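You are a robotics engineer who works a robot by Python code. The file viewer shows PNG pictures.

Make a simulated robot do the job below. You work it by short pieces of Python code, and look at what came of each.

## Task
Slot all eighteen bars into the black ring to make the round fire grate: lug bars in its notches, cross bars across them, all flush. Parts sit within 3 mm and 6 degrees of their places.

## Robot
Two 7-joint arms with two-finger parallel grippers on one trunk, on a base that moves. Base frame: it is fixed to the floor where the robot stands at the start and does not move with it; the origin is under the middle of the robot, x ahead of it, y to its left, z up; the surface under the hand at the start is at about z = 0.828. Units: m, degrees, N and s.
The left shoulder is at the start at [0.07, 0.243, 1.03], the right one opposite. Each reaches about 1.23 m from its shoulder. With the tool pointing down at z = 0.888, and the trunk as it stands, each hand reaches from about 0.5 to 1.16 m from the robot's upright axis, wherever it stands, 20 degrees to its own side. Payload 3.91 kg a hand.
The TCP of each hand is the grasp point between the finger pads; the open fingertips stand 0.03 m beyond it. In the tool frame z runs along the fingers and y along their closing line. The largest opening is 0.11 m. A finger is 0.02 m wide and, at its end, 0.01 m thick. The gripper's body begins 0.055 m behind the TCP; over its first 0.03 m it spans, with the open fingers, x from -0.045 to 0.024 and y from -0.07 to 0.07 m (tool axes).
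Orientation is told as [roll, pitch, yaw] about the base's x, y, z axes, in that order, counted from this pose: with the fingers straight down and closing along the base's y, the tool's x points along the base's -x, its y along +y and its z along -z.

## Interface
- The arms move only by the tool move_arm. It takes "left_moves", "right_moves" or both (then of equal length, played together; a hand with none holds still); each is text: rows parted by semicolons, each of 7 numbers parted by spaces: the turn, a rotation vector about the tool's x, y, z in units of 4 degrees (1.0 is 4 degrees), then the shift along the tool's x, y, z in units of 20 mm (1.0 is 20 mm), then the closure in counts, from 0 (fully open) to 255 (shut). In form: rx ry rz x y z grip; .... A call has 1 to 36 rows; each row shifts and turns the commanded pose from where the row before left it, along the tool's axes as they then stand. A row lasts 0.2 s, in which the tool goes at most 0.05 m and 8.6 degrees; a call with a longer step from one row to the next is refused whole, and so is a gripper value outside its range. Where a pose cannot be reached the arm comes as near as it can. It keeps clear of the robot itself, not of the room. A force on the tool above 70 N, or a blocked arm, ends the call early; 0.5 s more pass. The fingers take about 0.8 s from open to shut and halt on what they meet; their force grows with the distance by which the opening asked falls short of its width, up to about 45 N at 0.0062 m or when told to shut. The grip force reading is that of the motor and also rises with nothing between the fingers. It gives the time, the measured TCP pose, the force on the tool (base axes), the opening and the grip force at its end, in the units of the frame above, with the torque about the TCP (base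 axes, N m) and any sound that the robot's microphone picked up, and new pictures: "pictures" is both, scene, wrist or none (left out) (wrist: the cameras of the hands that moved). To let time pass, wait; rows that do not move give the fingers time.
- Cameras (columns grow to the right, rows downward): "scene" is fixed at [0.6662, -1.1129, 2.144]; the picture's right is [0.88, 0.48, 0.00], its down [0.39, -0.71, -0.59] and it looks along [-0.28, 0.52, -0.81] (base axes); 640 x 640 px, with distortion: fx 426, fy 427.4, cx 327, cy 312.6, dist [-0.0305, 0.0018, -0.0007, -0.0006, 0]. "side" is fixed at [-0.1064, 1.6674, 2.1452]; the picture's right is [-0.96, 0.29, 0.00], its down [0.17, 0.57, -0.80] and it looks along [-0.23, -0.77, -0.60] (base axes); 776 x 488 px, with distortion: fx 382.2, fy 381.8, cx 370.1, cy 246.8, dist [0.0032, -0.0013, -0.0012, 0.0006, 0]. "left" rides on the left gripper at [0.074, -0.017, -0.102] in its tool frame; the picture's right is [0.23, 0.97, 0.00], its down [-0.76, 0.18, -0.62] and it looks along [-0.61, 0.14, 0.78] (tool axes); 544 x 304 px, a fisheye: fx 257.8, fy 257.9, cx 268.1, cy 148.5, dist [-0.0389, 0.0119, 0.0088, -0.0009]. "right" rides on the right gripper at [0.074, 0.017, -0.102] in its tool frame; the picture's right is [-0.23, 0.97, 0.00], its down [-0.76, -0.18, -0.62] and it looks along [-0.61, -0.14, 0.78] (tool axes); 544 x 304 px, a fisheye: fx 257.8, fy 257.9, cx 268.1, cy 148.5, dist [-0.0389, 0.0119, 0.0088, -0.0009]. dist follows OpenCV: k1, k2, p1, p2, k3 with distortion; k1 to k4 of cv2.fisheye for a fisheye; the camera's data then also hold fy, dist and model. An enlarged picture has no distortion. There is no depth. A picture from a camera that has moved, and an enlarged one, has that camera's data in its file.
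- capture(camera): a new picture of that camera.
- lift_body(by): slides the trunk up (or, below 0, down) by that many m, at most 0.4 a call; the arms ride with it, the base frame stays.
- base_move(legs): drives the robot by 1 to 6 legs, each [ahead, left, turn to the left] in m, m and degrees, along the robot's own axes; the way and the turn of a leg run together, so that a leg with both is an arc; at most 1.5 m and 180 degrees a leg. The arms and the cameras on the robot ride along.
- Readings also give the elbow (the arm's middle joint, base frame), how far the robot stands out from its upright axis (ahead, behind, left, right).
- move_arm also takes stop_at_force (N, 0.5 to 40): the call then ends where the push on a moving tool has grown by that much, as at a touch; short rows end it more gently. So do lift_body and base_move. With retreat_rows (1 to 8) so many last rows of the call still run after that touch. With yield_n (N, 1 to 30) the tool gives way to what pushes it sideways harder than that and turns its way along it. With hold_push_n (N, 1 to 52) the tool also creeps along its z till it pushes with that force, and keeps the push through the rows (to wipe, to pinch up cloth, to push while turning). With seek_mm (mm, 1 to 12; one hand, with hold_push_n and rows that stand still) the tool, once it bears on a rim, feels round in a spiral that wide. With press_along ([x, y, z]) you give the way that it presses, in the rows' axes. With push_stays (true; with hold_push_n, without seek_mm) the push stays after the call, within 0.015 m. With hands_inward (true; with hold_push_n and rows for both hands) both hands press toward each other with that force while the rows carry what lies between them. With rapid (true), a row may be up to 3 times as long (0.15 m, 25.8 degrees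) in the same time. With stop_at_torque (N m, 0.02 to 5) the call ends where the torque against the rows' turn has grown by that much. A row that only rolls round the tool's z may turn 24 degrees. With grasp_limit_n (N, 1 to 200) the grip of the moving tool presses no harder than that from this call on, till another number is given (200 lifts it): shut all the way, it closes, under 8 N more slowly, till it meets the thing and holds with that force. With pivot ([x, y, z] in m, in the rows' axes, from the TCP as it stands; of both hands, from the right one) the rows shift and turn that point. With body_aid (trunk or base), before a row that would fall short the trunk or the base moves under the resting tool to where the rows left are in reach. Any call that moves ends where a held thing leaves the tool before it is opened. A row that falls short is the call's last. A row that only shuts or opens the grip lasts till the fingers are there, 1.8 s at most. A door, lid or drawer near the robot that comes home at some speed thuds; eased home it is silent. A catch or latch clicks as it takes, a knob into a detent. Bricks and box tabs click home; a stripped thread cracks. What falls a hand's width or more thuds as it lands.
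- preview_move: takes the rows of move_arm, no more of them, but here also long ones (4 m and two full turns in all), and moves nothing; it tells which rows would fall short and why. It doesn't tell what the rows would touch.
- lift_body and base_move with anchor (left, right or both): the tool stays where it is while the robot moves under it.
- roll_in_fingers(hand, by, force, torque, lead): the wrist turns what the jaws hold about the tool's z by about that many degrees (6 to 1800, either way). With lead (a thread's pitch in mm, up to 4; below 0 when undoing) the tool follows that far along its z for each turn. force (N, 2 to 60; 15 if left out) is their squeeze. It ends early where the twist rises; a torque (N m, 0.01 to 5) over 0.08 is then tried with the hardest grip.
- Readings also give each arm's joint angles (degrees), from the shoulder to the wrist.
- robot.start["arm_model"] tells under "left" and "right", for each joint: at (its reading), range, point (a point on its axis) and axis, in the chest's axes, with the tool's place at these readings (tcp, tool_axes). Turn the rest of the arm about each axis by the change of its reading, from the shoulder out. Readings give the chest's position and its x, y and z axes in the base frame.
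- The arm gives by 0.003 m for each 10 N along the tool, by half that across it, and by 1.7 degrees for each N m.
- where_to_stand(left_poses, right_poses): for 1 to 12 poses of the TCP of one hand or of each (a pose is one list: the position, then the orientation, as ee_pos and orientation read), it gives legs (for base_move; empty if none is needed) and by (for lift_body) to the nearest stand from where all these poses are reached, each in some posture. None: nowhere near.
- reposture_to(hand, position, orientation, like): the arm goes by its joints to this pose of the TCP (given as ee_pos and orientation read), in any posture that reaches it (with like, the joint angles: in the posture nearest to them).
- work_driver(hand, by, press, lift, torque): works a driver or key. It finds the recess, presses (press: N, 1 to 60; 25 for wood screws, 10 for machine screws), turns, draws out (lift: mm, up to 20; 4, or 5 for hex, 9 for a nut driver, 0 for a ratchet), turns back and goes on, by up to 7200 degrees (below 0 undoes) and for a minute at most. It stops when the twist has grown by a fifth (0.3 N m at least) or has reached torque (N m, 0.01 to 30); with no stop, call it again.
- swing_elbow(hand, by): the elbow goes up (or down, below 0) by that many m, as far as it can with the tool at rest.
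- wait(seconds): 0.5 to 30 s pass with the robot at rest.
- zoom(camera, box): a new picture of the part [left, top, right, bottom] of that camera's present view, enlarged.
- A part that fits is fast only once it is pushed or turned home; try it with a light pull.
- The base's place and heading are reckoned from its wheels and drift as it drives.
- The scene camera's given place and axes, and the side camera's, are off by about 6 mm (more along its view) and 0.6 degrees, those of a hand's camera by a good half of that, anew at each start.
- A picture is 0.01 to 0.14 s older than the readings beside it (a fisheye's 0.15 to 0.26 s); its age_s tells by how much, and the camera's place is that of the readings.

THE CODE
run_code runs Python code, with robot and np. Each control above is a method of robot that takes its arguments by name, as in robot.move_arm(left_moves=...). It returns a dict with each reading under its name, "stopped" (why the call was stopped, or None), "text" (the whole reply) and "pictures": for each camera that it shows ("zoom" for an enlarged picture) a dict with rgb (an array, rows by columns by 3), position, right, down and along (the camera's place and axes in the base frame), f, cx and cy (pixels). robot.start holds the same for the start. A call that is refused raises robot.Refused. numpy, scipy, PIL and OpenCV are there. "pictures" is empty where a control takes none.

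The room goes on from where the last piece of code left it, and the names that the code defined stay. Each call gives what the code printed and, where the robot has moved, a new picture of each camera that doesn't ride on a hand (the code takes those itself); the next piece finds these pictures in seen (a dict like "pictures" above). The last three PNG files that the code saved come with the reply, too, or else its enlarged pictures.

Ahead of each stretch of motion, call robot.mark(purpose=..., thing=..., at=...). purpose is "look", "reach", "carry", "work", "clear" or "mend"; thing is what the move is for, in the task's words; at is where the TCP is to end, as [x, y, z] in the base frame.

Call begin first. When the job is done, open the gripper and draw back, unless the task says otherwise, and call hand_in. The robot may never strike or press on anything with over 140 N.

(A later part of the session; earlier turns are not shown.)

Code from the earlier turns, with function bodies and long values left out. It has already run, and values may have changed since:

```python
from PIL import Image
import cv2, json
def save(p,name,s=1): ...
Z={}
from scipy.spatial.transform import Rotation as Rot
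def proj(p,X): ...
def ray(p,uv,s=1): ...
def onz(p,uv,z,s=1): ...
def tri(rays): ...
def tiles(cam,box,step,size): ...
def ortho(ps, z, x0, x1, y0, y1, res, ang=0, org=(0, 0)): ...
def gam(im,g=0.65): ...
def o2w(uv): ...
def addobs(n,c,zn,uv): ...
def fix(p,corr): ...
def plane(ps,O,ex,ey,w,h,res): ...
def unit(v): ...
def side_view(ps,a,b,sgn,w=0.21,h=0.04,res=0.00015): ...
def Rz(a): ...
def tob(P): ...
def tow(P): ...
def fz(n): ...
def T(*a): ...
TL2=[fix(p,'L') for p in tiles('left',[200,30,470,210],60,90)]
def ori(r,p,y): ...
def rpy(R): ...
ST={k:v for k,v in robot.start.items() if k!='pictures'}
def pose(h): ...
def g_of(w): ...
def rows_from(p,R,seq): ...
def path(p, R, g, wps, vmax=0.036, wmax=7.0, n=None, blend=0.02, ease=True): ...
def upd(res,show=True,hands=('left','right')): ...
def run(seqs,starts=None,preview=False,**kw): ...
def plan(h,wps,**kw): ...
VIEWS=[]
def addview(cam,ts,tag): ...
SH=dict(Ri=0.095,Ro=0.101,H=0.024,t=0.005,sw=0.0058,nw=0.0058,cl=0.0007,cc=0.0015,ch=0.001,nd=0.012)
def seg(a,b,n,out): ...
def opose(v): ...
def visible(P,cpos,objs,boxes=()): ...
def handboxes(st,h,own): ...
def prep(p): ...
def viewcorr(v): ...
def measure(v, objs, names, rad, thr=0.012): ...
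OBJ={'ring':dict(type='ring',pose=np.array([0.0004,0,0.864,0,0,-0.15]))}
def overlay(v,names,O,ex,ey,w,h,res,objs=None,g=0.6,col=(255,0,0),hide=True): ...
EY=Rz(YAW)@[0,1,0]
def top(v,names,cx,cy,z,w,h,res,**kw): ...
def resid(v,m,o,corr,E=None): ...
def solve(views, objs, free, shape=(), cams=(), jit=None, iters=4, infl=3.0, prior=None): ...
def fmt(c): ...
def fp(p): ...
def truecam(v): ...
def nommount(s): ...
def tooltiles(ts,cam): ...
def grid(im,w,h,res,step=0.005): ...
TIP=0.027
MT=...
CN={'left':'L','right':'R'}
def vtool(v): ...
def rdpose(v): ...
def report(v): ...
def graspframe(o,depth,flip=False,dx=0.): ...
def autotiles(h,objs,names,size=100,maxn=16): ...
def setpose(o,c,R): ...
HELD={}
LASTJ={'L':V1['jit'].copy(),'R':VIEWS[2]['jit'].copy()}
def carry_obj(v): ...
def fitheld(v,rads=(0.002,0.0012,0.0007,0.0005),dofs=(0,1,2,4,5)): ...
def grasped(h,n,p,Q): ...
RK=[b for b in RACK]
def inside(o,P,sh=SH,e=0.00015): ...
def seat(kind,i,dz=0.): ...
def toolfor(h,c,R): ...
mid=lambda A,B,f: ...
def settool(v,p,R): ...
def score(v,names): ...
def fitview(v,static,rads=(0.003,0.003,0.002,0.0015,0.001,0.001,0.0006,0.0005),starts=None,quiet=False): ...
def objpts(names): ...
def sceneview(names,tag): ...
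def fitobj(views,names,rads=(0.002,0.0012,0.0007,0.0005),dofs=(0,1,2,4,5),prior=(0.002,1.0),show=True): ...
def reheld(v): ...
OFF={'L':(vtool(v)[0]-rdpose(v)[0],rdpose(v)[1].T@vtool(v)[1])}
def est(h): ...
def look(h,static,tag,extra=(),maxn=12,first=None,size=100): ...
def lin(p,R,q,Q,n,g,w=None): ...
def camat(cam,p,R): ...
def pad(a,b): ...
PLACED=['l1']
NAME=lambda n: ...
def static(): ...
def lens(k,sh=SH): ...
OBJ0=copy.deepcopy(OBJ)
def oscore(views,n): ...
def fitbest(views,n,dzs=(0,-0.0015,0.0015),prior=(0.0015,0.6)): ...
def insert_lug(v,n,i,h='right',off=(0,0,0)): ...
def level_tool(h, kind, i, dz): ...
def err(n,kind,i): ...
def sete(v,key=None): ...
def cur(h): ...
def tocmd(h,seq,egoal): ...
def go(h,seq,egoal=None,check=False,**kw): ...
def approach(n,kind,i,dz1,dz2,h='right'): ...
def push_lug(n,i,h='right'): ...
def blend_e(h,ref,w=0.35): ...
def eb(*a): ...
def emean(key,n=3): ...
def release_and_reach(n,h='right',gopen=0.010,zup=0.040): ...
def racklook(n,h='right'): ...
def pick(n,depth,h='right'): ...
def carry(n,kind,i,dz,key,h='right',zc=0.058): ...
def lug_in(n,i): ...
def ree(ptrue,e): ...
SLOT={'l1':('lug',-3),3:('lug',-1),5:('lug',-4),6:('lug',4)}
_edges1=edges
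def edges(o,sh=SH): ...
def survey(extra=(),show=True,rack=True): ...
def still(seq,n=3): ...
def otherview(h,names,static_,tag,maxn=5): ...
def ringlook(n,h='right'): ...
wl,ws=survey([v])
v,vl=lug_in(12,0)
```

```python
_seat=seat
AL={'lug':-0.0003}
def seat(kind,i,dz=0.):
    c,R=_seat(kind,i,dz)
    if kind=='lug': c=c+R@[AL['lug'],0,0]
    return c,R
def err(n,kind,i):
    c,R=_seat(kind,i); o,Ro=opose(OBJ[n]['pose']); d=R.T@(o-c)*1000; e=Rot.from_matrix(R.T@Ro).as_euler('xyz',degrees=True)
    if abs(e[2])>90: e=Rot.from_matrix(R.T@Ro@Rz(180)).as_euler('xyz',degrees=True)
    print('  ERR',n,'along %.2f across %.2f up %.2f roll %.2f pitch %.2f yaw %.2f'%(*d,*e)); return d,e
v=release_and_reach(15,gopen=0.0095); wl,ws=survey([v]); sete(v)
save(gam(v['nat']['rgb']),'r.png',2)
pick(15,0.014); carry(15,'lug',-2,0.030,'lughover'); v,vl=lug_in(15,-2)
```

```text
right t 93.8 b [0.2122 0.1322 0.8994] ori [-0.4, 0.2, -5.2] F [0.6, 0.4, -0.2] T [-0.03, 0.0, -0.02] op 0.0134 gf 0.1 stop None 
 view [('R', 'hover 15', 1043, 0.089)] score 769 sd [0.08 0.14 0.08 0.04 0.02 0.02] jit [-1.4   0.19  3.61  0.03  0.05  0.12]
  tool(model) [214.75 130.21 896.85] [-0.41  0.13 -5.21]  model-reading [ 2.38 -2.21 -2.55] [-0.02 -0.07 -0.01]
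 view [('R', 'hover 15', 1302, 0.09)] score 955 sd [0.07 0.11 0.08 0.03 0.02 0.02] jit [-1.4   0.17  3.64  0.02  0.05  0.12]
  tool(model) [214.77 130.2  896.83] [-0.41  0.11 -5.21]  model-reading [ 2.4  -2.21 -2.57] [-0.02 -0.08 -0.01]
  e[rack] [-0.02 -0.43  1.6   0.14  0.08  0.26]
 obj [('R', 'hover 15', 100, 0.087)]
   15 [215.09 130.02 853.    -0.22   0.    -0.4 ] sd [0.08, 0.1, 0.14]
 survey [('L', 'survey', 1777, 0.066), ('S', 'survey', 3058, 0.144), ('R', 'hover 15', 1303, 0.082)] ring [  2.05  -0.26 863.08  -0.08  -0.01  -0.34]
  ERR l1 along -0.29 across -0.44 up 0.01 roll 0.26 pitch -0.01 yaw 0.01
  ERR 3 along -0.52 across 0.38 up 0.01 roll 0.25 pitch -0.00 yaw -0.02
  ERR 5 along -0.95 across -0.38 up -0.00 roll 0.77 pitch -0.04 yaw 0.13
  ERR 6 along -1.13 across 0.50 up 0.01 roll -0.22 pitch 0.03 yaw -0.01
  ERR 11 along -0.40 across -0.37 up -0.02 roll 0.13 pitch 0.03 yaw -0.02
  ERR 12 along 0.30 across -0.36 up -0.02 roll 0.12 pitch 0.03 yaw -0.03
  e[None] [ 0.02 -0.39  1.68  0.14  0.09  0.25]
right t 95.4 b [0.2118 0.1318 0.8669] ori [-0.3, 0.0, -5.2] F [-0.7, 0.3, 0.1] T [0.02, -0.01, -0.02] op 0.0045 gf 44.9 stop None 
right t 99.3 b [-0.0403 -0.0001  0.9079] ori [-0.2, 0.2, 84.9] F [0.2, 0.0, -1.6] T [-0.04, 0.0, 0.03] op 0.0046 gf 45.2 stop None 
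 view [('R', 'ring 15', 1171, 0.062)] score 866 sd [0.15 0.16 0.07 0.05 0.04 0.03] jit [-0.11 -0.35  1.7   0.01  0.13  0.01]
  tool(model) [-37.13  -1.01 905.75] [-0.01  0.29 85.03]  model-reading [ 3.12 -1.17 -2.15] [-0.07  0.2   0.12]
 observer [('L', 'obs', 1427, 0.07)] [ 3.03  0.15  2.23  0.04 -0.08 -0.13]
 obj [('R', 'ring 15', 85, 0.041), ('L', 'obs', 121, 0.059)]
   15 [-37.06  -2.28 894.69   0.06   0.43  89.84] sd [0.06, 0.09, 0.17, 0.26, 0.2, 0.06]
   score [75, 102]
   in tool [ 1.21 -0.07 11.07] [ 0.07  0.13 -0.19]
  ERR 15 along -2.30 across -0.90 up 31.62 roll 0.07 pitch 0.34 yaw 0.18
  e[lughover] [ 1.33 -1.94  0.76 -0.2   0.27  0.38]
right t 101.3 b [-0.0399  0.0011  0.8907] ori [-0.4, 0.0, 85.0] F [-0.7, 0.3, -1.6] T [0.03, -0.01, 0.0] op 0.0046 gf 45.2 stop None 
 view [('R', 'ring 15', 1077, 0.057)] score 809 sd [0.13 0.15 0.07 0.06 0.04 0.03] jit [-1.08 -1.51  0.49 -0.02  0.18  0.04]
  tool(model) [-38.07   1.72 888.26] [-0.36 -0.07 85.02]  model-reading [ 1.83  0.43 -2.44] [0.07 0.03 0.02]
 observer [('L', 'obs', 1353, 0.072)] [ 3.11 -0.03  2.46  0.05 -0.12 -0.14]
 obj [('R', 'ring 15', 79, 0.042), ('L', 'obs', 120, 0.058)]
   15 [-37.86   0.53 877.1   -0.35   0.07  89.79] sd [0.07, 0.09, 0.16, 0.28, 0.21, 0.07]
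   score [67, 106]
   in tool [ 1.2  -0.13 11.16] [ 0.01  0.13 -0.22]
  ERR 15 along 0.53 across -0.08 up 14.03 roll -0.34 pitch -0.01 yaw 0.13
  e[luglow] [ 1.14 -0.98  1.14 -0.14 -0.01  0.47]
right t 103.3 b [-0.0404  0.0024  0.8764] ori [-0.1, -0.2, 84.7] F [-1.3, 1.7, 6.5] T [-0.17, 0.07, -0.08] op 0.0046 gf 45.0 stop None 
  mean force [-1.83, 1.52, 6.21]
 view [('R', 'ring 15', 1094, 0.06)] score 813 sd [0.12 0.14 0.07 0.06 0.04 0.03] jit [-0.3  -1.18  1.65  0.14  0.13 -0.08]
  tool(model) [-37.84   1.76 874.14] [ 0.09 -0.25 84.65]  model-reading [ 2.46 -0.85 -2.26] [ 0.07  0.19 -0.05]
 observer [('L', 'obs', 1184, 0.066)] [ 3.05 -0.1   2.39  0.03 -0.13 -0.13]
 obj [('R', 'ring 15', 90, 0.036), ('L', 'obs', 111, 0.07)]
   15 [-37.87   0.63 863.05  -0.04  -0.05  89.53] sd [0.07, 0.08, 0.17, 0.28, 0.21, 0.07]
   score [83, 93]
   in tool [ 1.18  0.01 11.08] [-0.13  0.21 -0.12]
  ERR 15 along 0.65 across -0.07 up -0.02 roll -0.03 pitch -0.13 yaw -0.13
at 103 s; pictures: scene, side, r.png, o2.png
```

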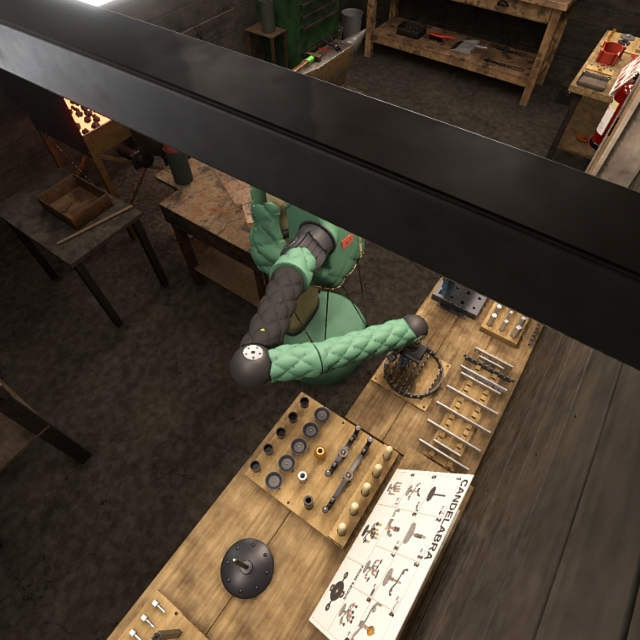

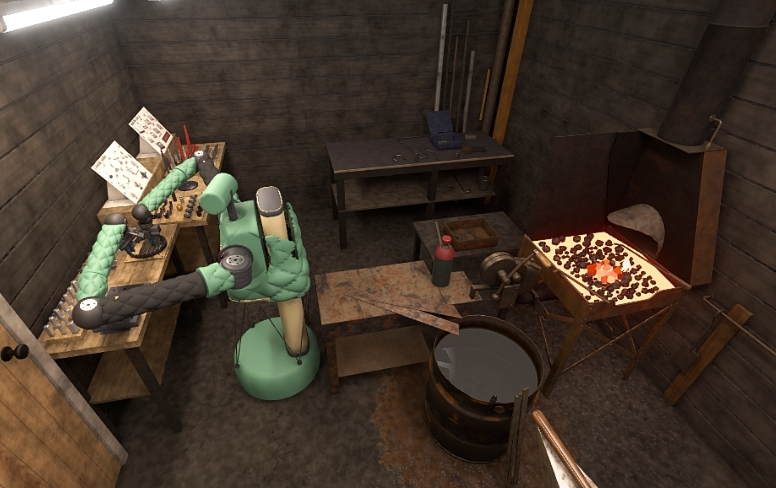

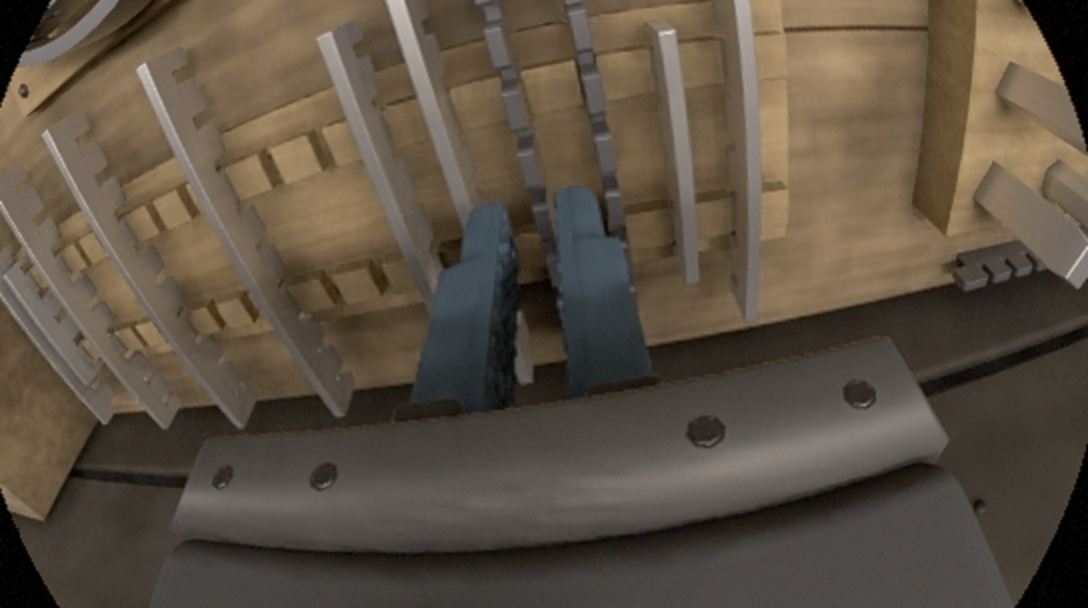

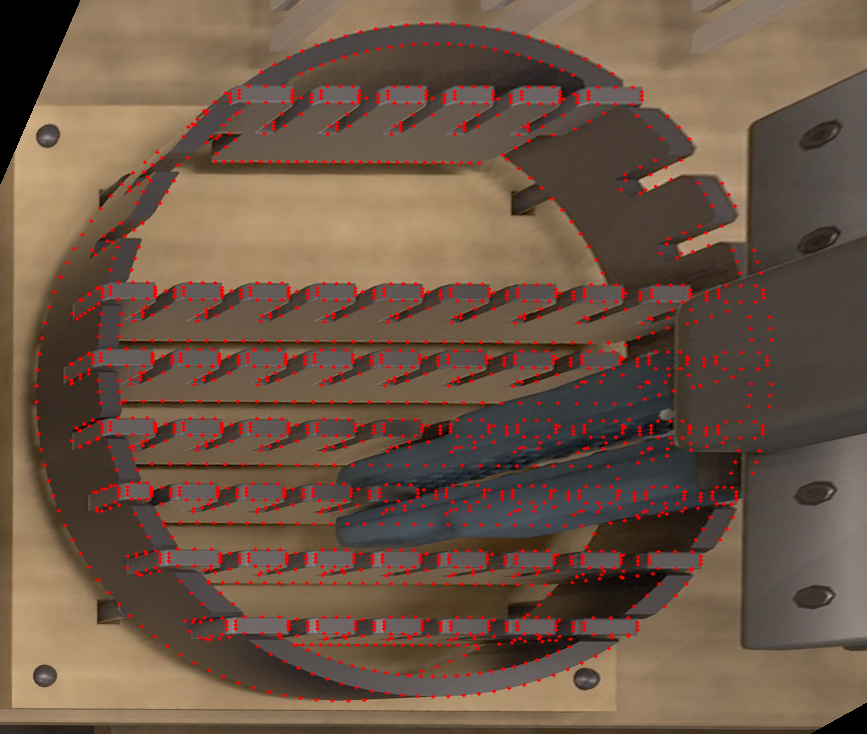

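```python
p,R=cur('right'); q=p-EY*0.0012+[0,0,0.0015]
robot.mark(purpose='work',thing='lug bar: slots in line with the others',at=list(map(float,q)))
go('right',[(q,R,255)])
v=release_and_reach(16,gopen=0.0095); wl,ws=survey([v]); sete(v)
V16=dict(v); V16['tiles']=tiles('right',[440,20,544,200],45,90)+tiles('right',[440,180,544,280],45,90)
nat=wl['nat']; save(gam(nat['rgb']),'l.png',2)
WL16=dict(wl); WL16['tiles']=tiles('left',[340,130,544,240],57,90)
G16={'st':dict(ST),'side':robot.zoom(camera='side',box=[60,200,140,280])['pictures']['zoom'],'scene':robot.zoom(camera='scene',box=[455,300,555,400])['pictures']['zoom'],'v':v}
save(G16['scene'],'g1.png',1.5); save(G16['side'],'g2.png',1.5)
```

```text
right t 103.9 b [-0.0406  0.0002  0.8761] ori [-0.1, -0.3, 84.7] F [0.1, -0.2, 0.0] T [0.12, 0.01, 0.02] op 0.0046 gf 45.0 stop None 
right t 108.8 b [0.2123 0.155  0.898 ] ori [0.1, -0.1, -5.2] F [0.2, 0.0, 0.1] T [0.02, -0.03, -0.03] op 0.0133 gf 0.0 stop None 
 view [('R', 'hover 16', 1021, 0.111)] score 741 sd [0.08 0.15 0.1  0.05 0.02 0.02] jit [-1.4   2.02  3.4   0.07  0.07 -0.07]
  tool(model) [216.87 153.74 896.08] [ 0.21 -0.06 -5.23]  model-reading [ 4.44 -1.64 -1.92] [ 0.11  0.03 -0.03]
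 view [('R', 'hover 16', 1235, 0.101)] score 909 sd [0.07 0.11 0.09 0.04 0.02 0.02] jit [-1.42  1.9   3.4   0.03  0.07 -0.06]
  tool(model) [216.85 153.74 896.06] [ 0.21 -0.11 -5.23]  model-reading [ 4.43 -1.65 -1.94] [ 0.11 -0.02 -0.03]
  e[rack] [ 2.08 -0.2   1.18  0.23 -0.02  0.2 ]
 obj [('R', 'hover 16', 139, 0.11)]
   16 [215.28 153.99 853.     0.34   0.    -0.25] sd [0.07, 0.09, 0.12]
 survey [('L', 'survey', 2003, 0.068), ('S', 'survey', 3278, 0.144), ('R', 'hover 16', 1238, 0.099)] ring [  2.07  -0.27 863.08  -0.08  -0.01  -0.34]
  ERR l1 along -0.26 across -0.44 up 0.02 roll 0.26 pitch -0.01 yaw 0.01
  ERR 3 along -0.50 across 0.27 up 0.02 roll 0.25 pitch -0.01 yaw -0.02
  ERR 5 along -0.89 across -0.34 up 0.06 roll 0.20 pitch -0.07 yaw 0.15
  ERR 6 along -1.14 across 0.52 up 0.04 roll -0.33 pitch 0.05 yaw -0.03
  ERR 11 along -0.38 across -0.36 up -0.00 roll 0.09 pitch 0.04 yaw -0.02
  ERR 12 along 0.33 across -0.34 up -0.00 roll 0.10 pitch 0.03 yaw -0.01
  ERR 15 along 0.26 across -0.06 up 1.04 roll 0.09 pitch -0.19 yaw 0.09
  e[None] [ 2.12 -0.2   1.06  0.21  0.01  0.2 ]
at 109 s; pictures: scene, side, l.png, g1.png, g2.png
```

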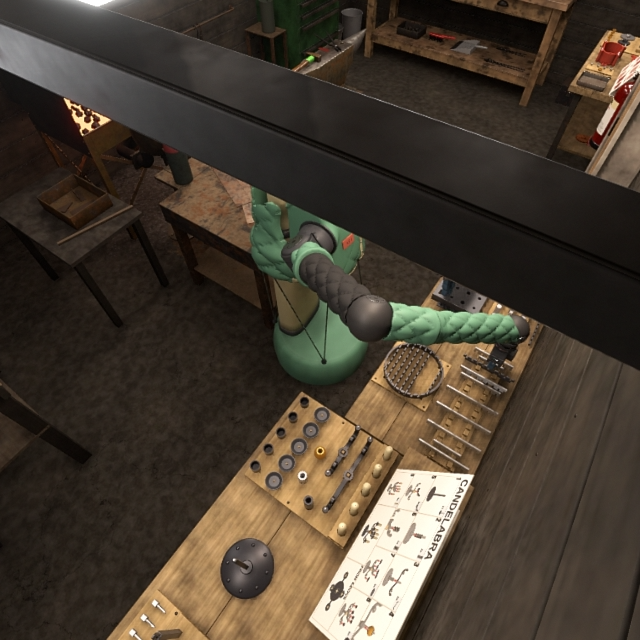

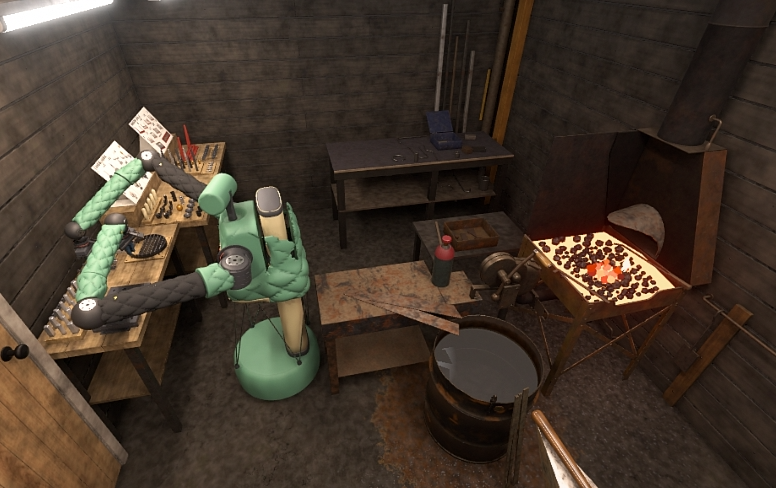

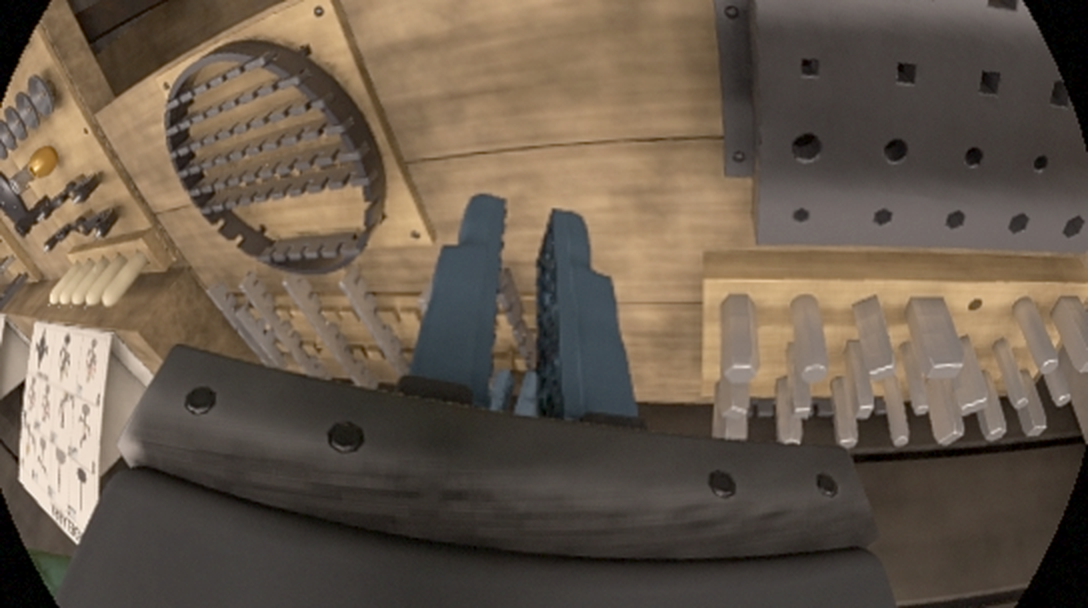

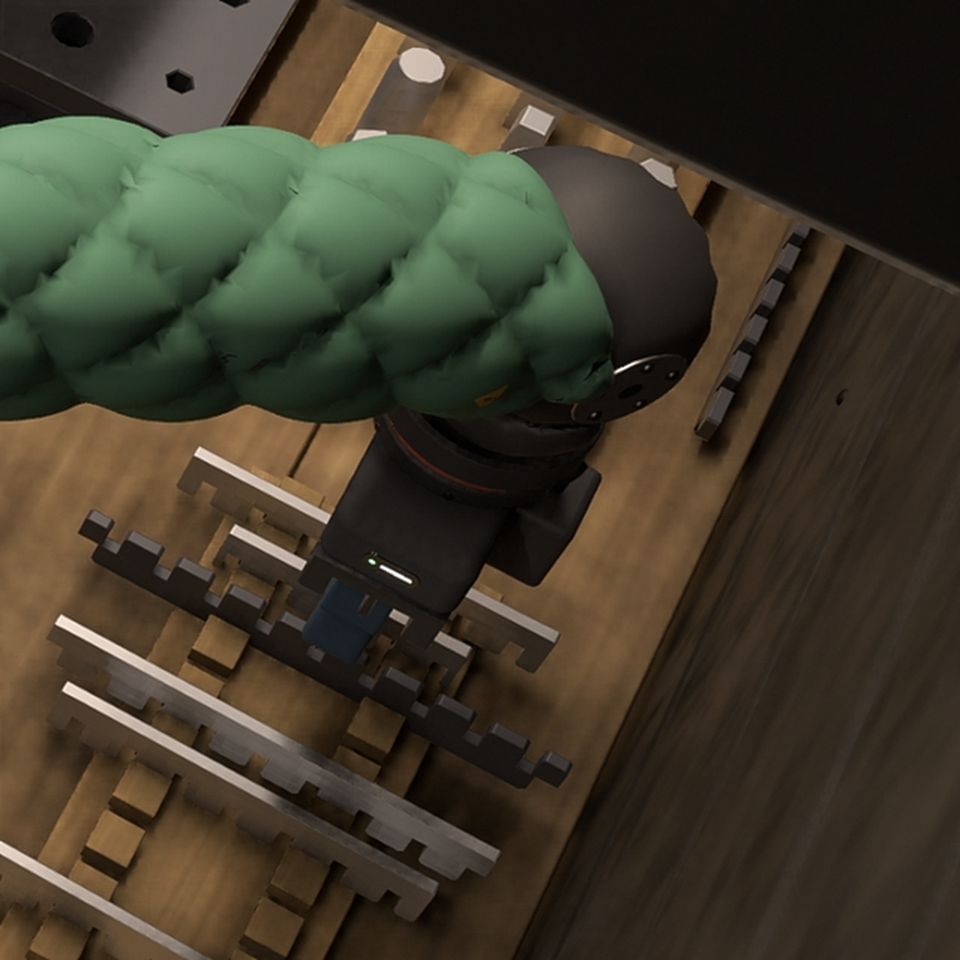

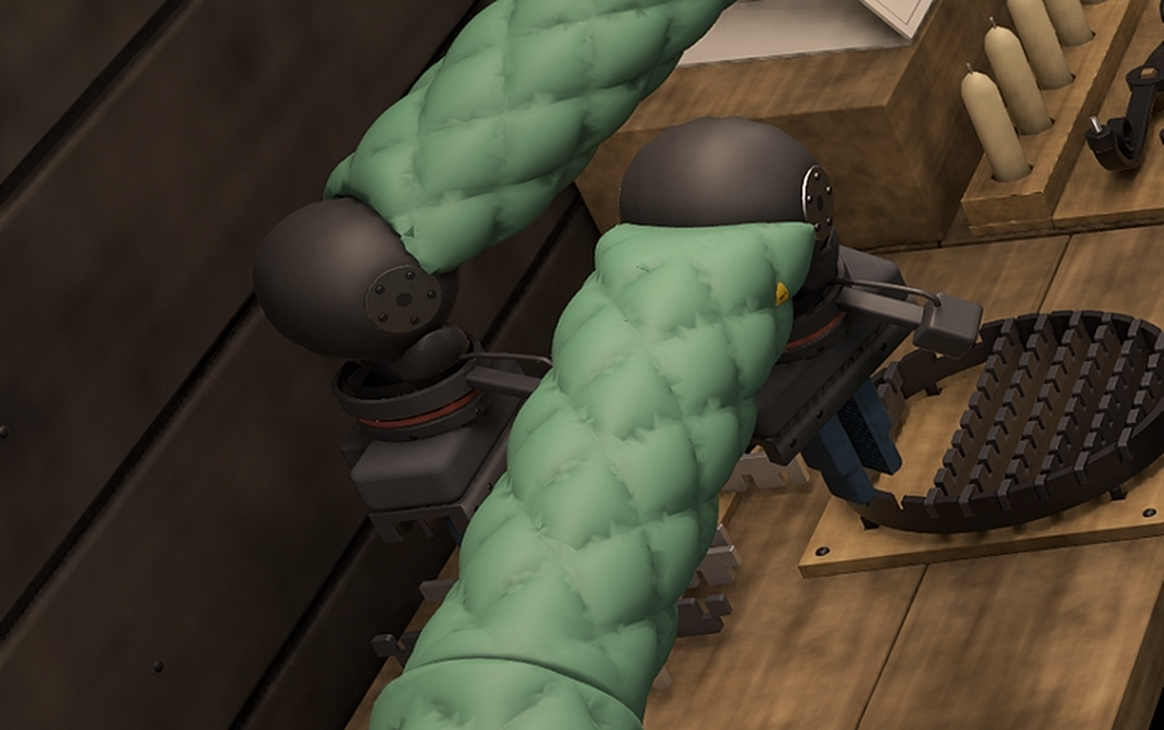

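```python
p0=OBJ[15]['pose'].copy(); print(oscore([wl,ws],15))
for al in (-0.8,-0.2,0.5):
    c,R=_seat('lug',-2); setpose(OBJ[15],c+R@[al/1000,0,0],R); fitobj([wl,ws],[15],rads=(0.0007,0.0005),dofs=range(6),prior=(0.0006,0.4),show=False); err(15,'lug',-2); print(oscore([wl,ws],15))
OBJ['l2']=dict(type='lug',k=3,pose=np.array([0.302,0.410,0.8445,0,0,90.]))
for w in (V16,WL16): pass
WL0=dict(VIEWS[1]); WL0['tiles']=TL2; WS0=VIEWS[0]
ims=[]
for w in (WS0,WL0,V16,WL16): ims.append(top(w,['l2'],0.28,0.38,0.8445,0.26,0.11,0.00025,hide=False))
save(np.vstack(ims[:2]),'o1.png'); save(np.vstack(ims[2:]),'o2.png')
```

```text
[220, 103]
  ERR 15 along -1.02 across -0.36 up 0.02 roll 0.14 pitch -0.03 yaw 0.03
[220, 160]
  ERR 15 along -0.98 across -0.35 up 0.04 roll 0.15 pitch -0.01 yaw 0.02
[220, 160]
  ERR 15 along 0.31 across -0.07 up 0.94 roll 0.05 pitch -0.07 yaw 0.07
[197, 106]
at 109 s; pictures: o1.png, o2.png
```

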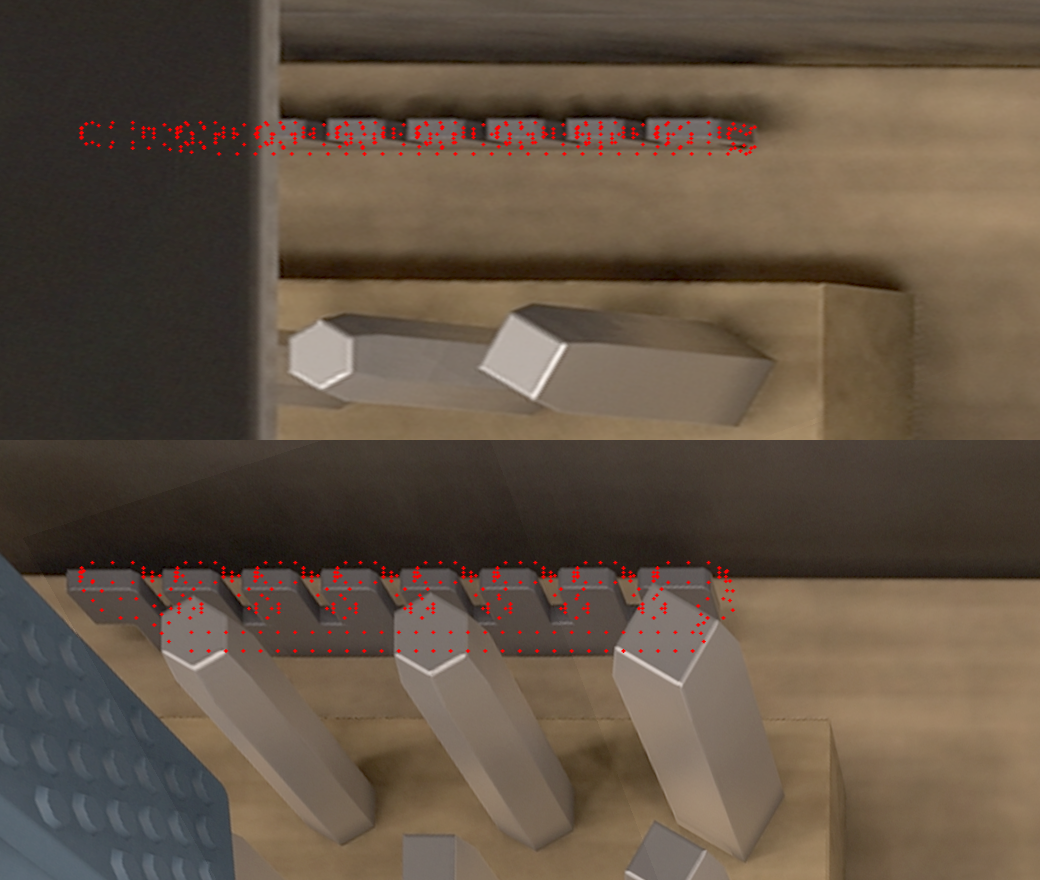

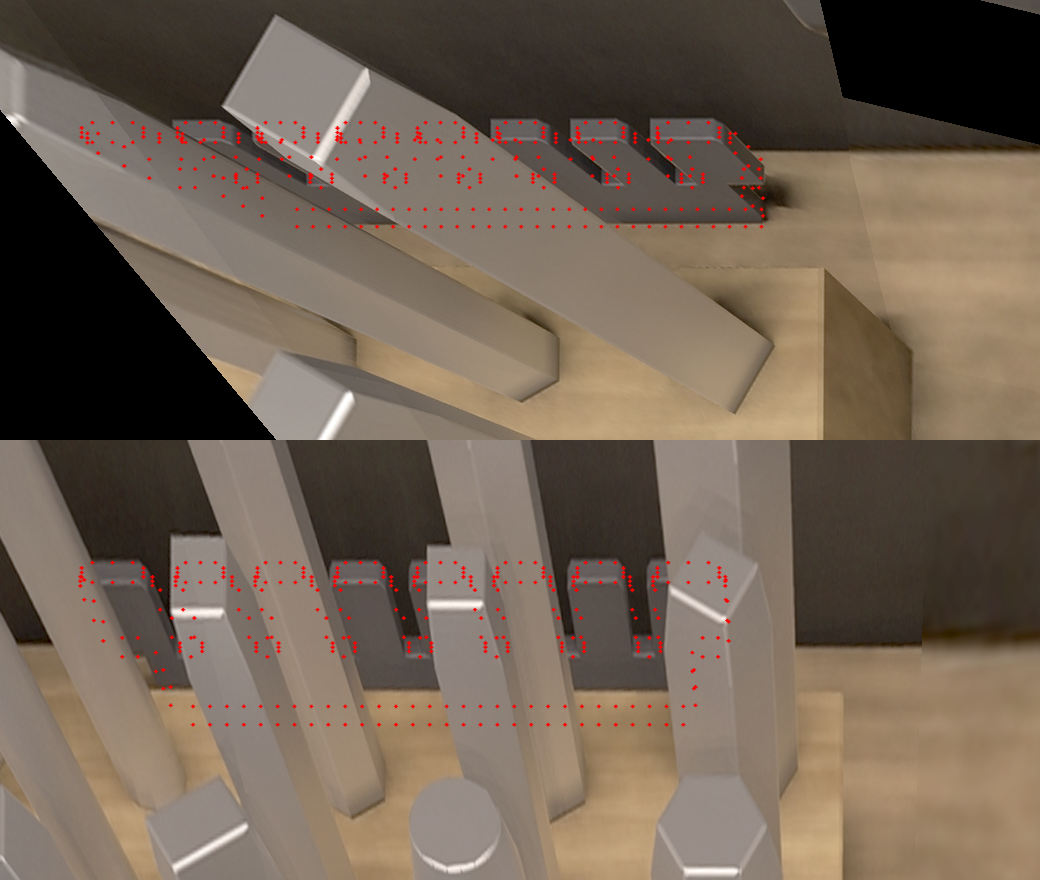

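```python
c,R=_seat('lug',-2); setpose(OBJ[15],c+R@[-0.001,0,0],R); fitobj([wl,ws],[15],rads=(0.0007,0.0005),dofs=range(6),prior=(0.0006,0.4),show=False)
OBJ['l2']['pose']=np.array([0.3025,0.412,0.8445,0,0,90.]); fitobj([WS0,WL0,V16],['l2'],rads=(0.001,0.0007,0.0005),dofs=(0,1,2,5))
def oray(w,u,vv): 
    P=tow([0.335-vv*0.00025,0.51-u*0.00025,0.8445]); c=truecam(w)[0]; return c,unit(P-c)
for a,b in zip([(513,313),(566,343),(533,398),(482,367)],[(275,16),(369,71),(316,164),(222,106)]):
    Xp,e=tri([oray(WS0,*a),oray(V16,*b)]); print('peg corner',tob(Xp),e)
Xp,e=tri([oray(WS0,824,283),oray(V16,824,268),oray(WL0,831,281)]); print('block corner',tob(Xp),e)
for w,uv in ((WS0,(900,65)),(V16,(900,151)),(WL0,(900,137)),(WL16,(800,205))):
    o,d=oray(w,*uv); print('table edge',tob(o+d*(0.8205-o[2])/d[2]))
Xp,e=tri([ray(fix(G16['scene'],'S'),(841,397),1.5),ray(fix(Z['l_wall'],viewcorr(VIEWS[1])),(130,503),1.5),ray(fix([w for w in VIEWS if w['tag']=='hover 15'][0]['nat'],viewcorr([w for w in VIEWS if w['tag']=='hover 15'][0])),(980,506),2)]); print('nail',tob(Xp),e)
# gripper outline: draw candidate boxes on the enlarged scene and side pictures
def drawboxes(p,c,R,boxes,s=1.5):
    im=np.array(Image.fromarray(gam(p['rgb'],0.55)).resize((int(p['rgb'].shape[1]*s),int(p['rgb'].shape[0]*s)),Image.LANCZOS))
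    for (lo,hi),col in zip(boxes,[(255,0,0),(0,255,0),(0,200,255),(255,255,0),(255,0,255),(255,128,0)]*3):
        C=np.array([[x,y,z] for x in (lo[0],hi[0]) for y in (lo[1],hi[1]) for z in (lo[2],hi[2])]); uv=(proj(p,C@R.T+c)+0.5)*s-0.5
        for i in range(8):
            for j in (1,2,4):
                if not i&j: cv2.line(im,tuple(np.round(uv[i]).astype(int).tolist()),tuple(np.round(uv[i|j]).astype(int).tolist()),col,1,cv2.LINE_AA)
    return im
GB=[([-0.024,-0.05,-0.10],[0.024,0.05,-0.055]),([-0.045,-0.02,-0.10],[-0.024,0.02,-0.065]),([-0.035,-0.035,-0.135],[0.035,0.035,-0.10])]
c,R=vtool(v); save(drawboxes(fix(G16['scene'],'S'),c,R,GB),'g1.png')
c,R=vtool(VIEWS[2]); save(drawboxes(fix(Z['s_grip'],'S'),c,R,GB),'g2.png'); save(drawboxes(fix(Z['d_gripR'],'D'),c,R,GB),'g3.png')
```

```text
obj [('S', 'start', 156, 0.175), ('L', 'start', 73, 0.259), ('R', 'hover 16', 114, 0.137)]
   l2 [302.85 411.96 844.33   0.     0.    90.09] sd [0.1, 0.13, 0.13, 0.1]
peg corner [0.2509 0.3259 0.9099] [0.0, 0.0]
peg corner [0.2439 0.3138 0.9091] [0.0001, 0.0001]
peg corner [0.2308 0.3221 0.9087] [0.0, 0.0]
peg corner [0.238  0.3333 0.9098] [0.0001, 0.0001]
block corner [0.2642 0.3016 0.8474] [0.0002, 0.0013, 0.0011]
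table edge [0.322  0.3038 0.8205]
table edge [0.3214 0.3029 0.8205]
table edge [0.3193 0.2873 0.8205]
table edge [0.3214 0.3109 0.8205]
nail [0.325  0.2844 0.9449] [0.0001, 0.0002, 0.0002]
at 109 s; pictures: g1.png, g2.png, g3.png
```

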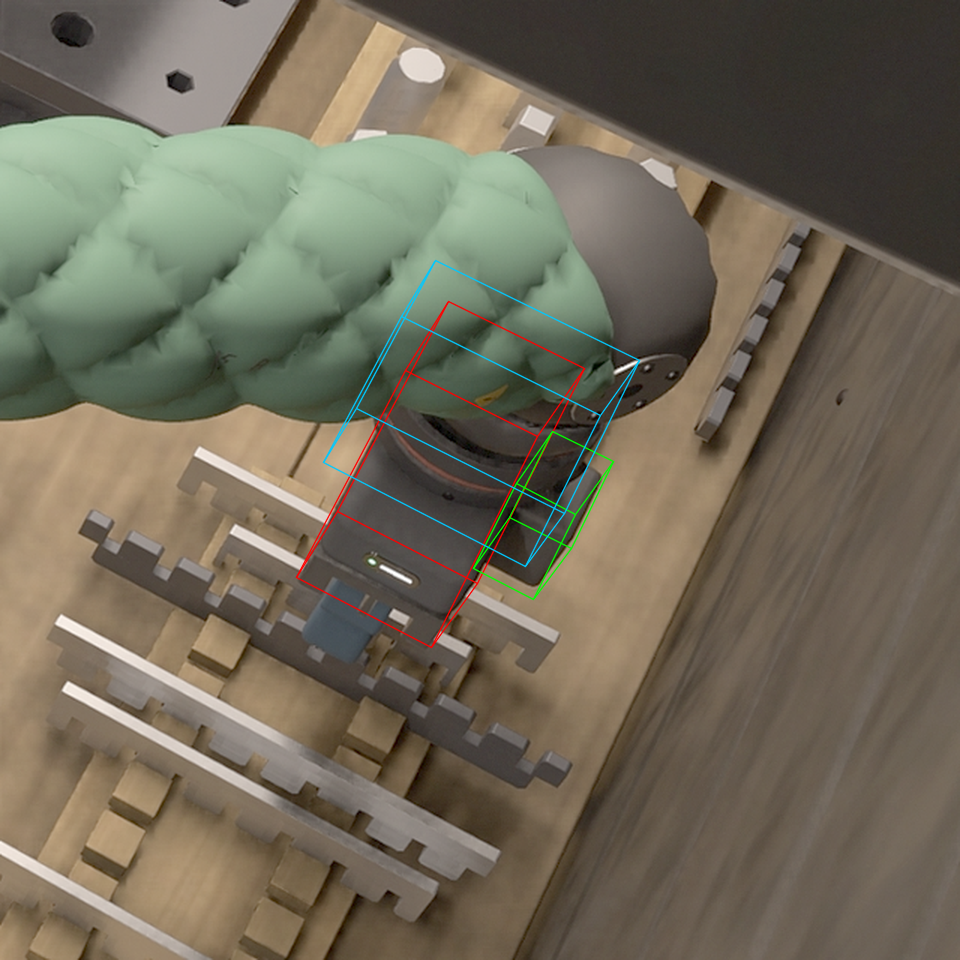

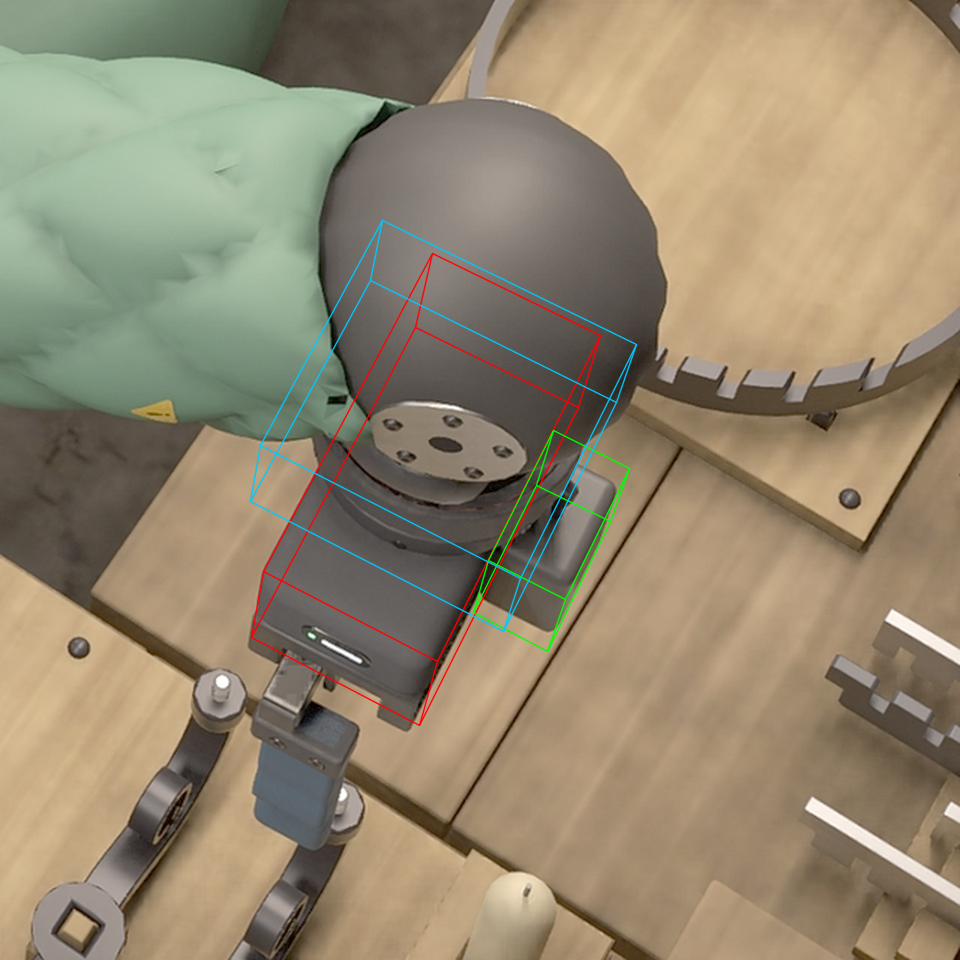

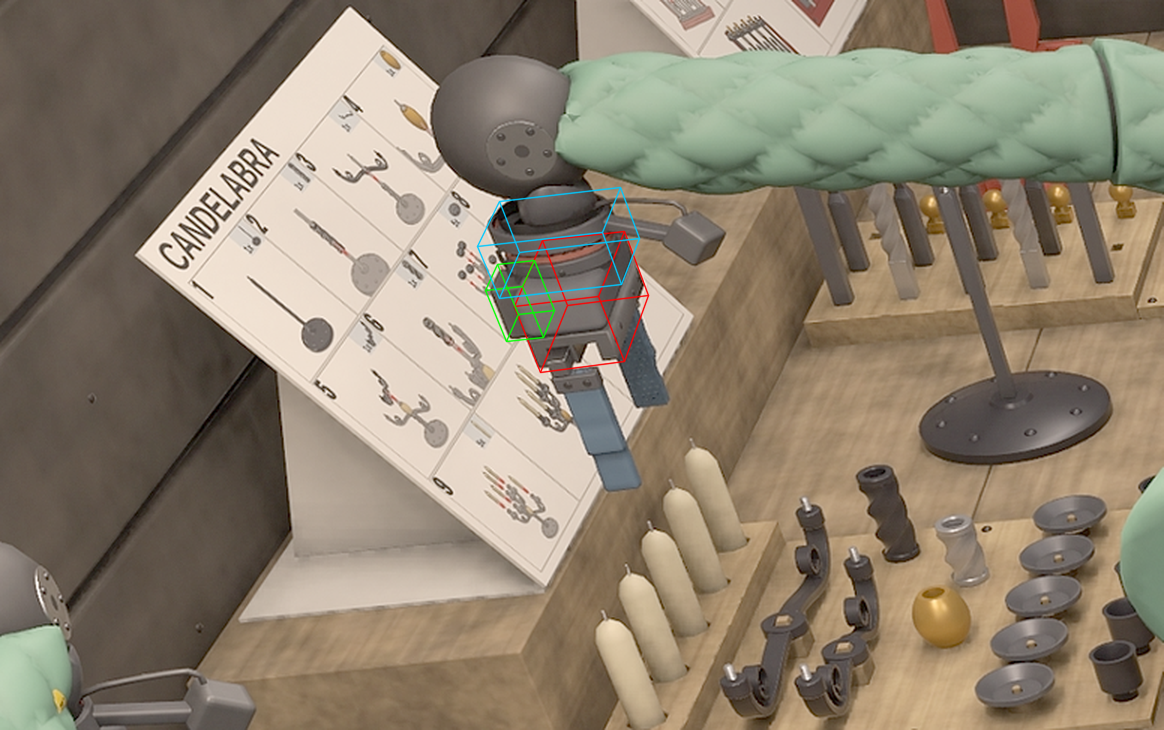

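```python
def boxpts(lo,hi,step=0.005):
    ax=[np.linspace(lo[k],hi[k],max(2,int(np.ceil((hi[k]-lo[k])/step))+1)) for k in range(3)]; G=np.stack(np.meshgrid(*ax,indexing='ij'),-1).reshape(-1,3)
    return G[((G==np.array(lo))|(G==np.array(hi))).any(1)]
def gpts(w):
    parts={'body':boxpts([-0.024,-0.051,-0.096],[0.024,0.051,-0.055]),'motor':boxpts([-0.045,-0.018,-0.097],[-0.024,0.018,-0.065]),
     'cam':boxpts([0.058,0.0,-0.13],[0.098,0.036,-0.092],0.008),'flange':boxpts([-0.033,-0.033,-0.135],[0.033,0.033,-0.096],0.008)}
    F=[]
    for s in (1,-1):
        for a,x,z0,z1 in ((0.0105,0.0098,0.002,0.024),(0.008,0.0098,0.024,0.027),(0.0145,0.0098,-0.045,0.002),(0.017,0.014,-0.056,-0.04)):
            ys=sorted([s*w/2,s*(w/2+a)]); F.append(boxpts([-x,ys[0],z0],[x,ys[1],z1],0.004))
    parts['fingers']=np.vstack(F); u=np.random.RandomState(0).randn(300,3); parts['ball']=u/np.linalg.norm(u,axis=1)[:,None]*0.05+[0,0,-0.19]
    return parts
def dbox(P,lo,hi,c=None,ang=0):
    if c is not None: P=(P-c)@Rz(ang)
    q=np.maximum(np.array(lo)-P,P-np.array(hi)); return np.linalg.norm(np.maximum(q,0),axis=1)+np.minimum(q.max(1),0)
def obst(P):
    return {'wall':0.3255-P[:,0],'table':P[:,2]-0.8205,'block':dbox(P,[0.12,0.3016,0.8],[0.2642,0.65,0.8474]),
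     'peg':dbox(P,[-0.0075,-0.0072,0],[0.0075,0.0072,0.9097],np.array([0.2409,0.3238,0]),-31),'pegs':np.minimum(dbox(P,[0.135,0.315,0],[0.205,0.65,0.91]),dbox(P,[0.135,0.362,0],[0.251,0.65,0.91])),
     'rack':np.minimum(dbox(P,[0.144,0.199,0],[0.2865,0.205,0.853]),dbox(P,[0.12,-0.23,0],[0.308,0.11,0.853]))}
def wallpose(phi,th,s,d,psi=0,dx=0):
    # bench frame; s: tip centre along the bar from its end; d: tip centre below the bar's top
    Rr=Rot.from_euler('z',psi,degrees=True).as_matrix()@Rot.from_euler('y',-th,degrees=True).as_matrix(); e1=Rr@[0,1,0]; e3=Rr@[0,0,1]; f=np.radians(phi)
    z=-np.cos(f)*e3+np.sin(f)*e1; x=np.cos(f)*e1+np.sin(f)*e3; R=np.c_[x,np.cross(z,x),z]
    piv=np.array([0.30285+dx,0.331+s,0.8443-0.005]); tip=piv+e3*(0.005-d); return tip-z*TIP,R
gs,gz=np.meshgrid(np.arange(0.00025,0.06,0.0005),np.arange(0.00025,0.024,0.0005)); INB=inside(OBJ['l2'],np.stack([gs-SH['lo3'],0*gs,-gz],-1))
def patch(phi,s,d):
    f=np.radians(phi); a=(gs-s)*np.sin(f)+(gz-d)*np.cos(f); b=(gs-s)*np.cos(f)-(gz-d)*np.sin(f); m=INB&(a<0)&(np.abs(b)<0.0095)
    if m.sum()<3: return 0,0
    return m.sum()*0.25,np.hypot(gs[m]-gs[m].mean(),gz[m]-gz[m].mean()).mean()*1000
PARTS=gpts(0.015); ALL=np.vstack(list(PARTS.values()))
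def clear(p,R,detail=False,parts=None):
    if not detail: return min(v.min() for v in obst(ALL@R.T+p).values())
    out=[(round(float(v.min()*1000),1),a,k) for a,P in (parts or PARTS).items() for k,v in obst(P@R.T+p).items()]; return sorted(out)[:7]
BODY=np.vstack([v for k,v in PARTS.items() if k!='fingers'])
out=[]
for phi in (30,35,40,45,50):
  for th in (24,27,30,33,36,39,42):
    for s,d in ((0.010,0.006),(0.012,0.007),(0.014,0.008),(0.016,0.008),(0.014,0.010)):
        p,R=wallpose(phi,th,s,d); c=min(v.min() for v in obst(BODY@R.T+p).values()); out.append((round(c*1000,1),phi,th,s,d,np.round(patch(phi,s,d),1)))
out.sort(key=lambda a:-a[0])
for o in out[:25]: print(o)
print(clear(*wallpose(*out[0][1:5]),True))
a=gam(plane([{**q,'position':MT['R'][0],'right':MT['R'][1][0],'down':MT['R'][1][1],'along':MT['R'][1][2]} for q in tiles('right',[60,150,500,290],100,140)],[0.024,0,-0.06],[0,1,0],[0,0,1],0.13,0.05,0.0001),0.5); save(grid(a,0.13,0.05,0.0001),'f1.png')
```

```text
(np.float64(11.4), 45, 42, 0.01, 0.006, array([115.2,   4.4]))
(np.float64(9.4), 45, 42, 0.012, 0.007, array([146.2,   4.9]))
(np.float64(8.2), 45, 39, 0.01, 0.006, array([115.2,   4.4]))
(np.float64(7.6), 45, 39, 0.012, 0.007, array([146.2,   4.9]))
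(np.float64(7.6), 45, 42, 0.014, 0.008, array([171. ,   5.2]))
(np.float64(7.2), 40, 39, 0.01, 0.006, array([116. ,   4.5]))
(np.float64(7.2), 40, 42, 0.01, 0.006, array([116. ,   4.5]))
(np.float64(7.1), 40, 36, 0.01, 0.006, array([116. ,   4.5]))
(np.float64(7.0), 50, 42, 0.01, 0.006, array([117.5,   4.4]))
(np.float64(6.9), 45, 39, 0.014, 0.008, array([171. ,   5.2]))
(np.float64(6.9), 45, 39, 0.016, 0.008, array([174. ,   5.2]))
(np.float64(6.6), 45, 42, 0.016, 0.008, array([174. ,   5.2]))
(np.float64(6.4), 45, 42, 0.014, 0.01, array([193.8,   5.5]))
(np.float64(6.4), 50, 42, 0.012, 0.007, array([149.5,   4.9]))
(np.float64(5.7), 45, 39, 0.014, 0.01, array([193.8,   5.5]))
(np.float64(5.7), 50, 42, 0.014, 0.008, array([176.5,   5.2]))
(np.float64(5.7), 50, 42, 0.016, 0.008, array([186. ,   5.4]))
(np.float64(5.4), 40, 39, 0.012, 0.007, array([147. ,   4.9]))
(np.float64(5.2), 40, 42, 0.012, 0.007, array([147. ,   4.9]))
(np.float64(5.1), 40, 33, 0.01, 0.006, array([116. ,   4.5]))
(np.float64(5.1), 40, 36, 0.012, 0.007, array([147. ,   4.9]))
(np.float64(4.9), 45, 36, 0.01, 0.006, array([115.2,   4.4]))
(np.float64(4.6), 40, 33, 0.012, 0.007, array([147. ,   4.9]))
(np.float64(4.4), 50, 42, 0.014, 0.01, array([197. ,   5.5]))
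(np.float64(4.3), 45, 36, 0.012, 0.007, array([146.2,   4.9]))
[(1.3, 'fingers', 'block'), (2.4, 'fingers', 'table'), (5.4, 'fingers', 'wall'), (10.8, 'fingers', 'peg'), (11.4, 'body', 'block'), (11.5, 'body', 'wall'), (13.8, 'body', 'peg')]
at 109 s; pictures: f1.png
```

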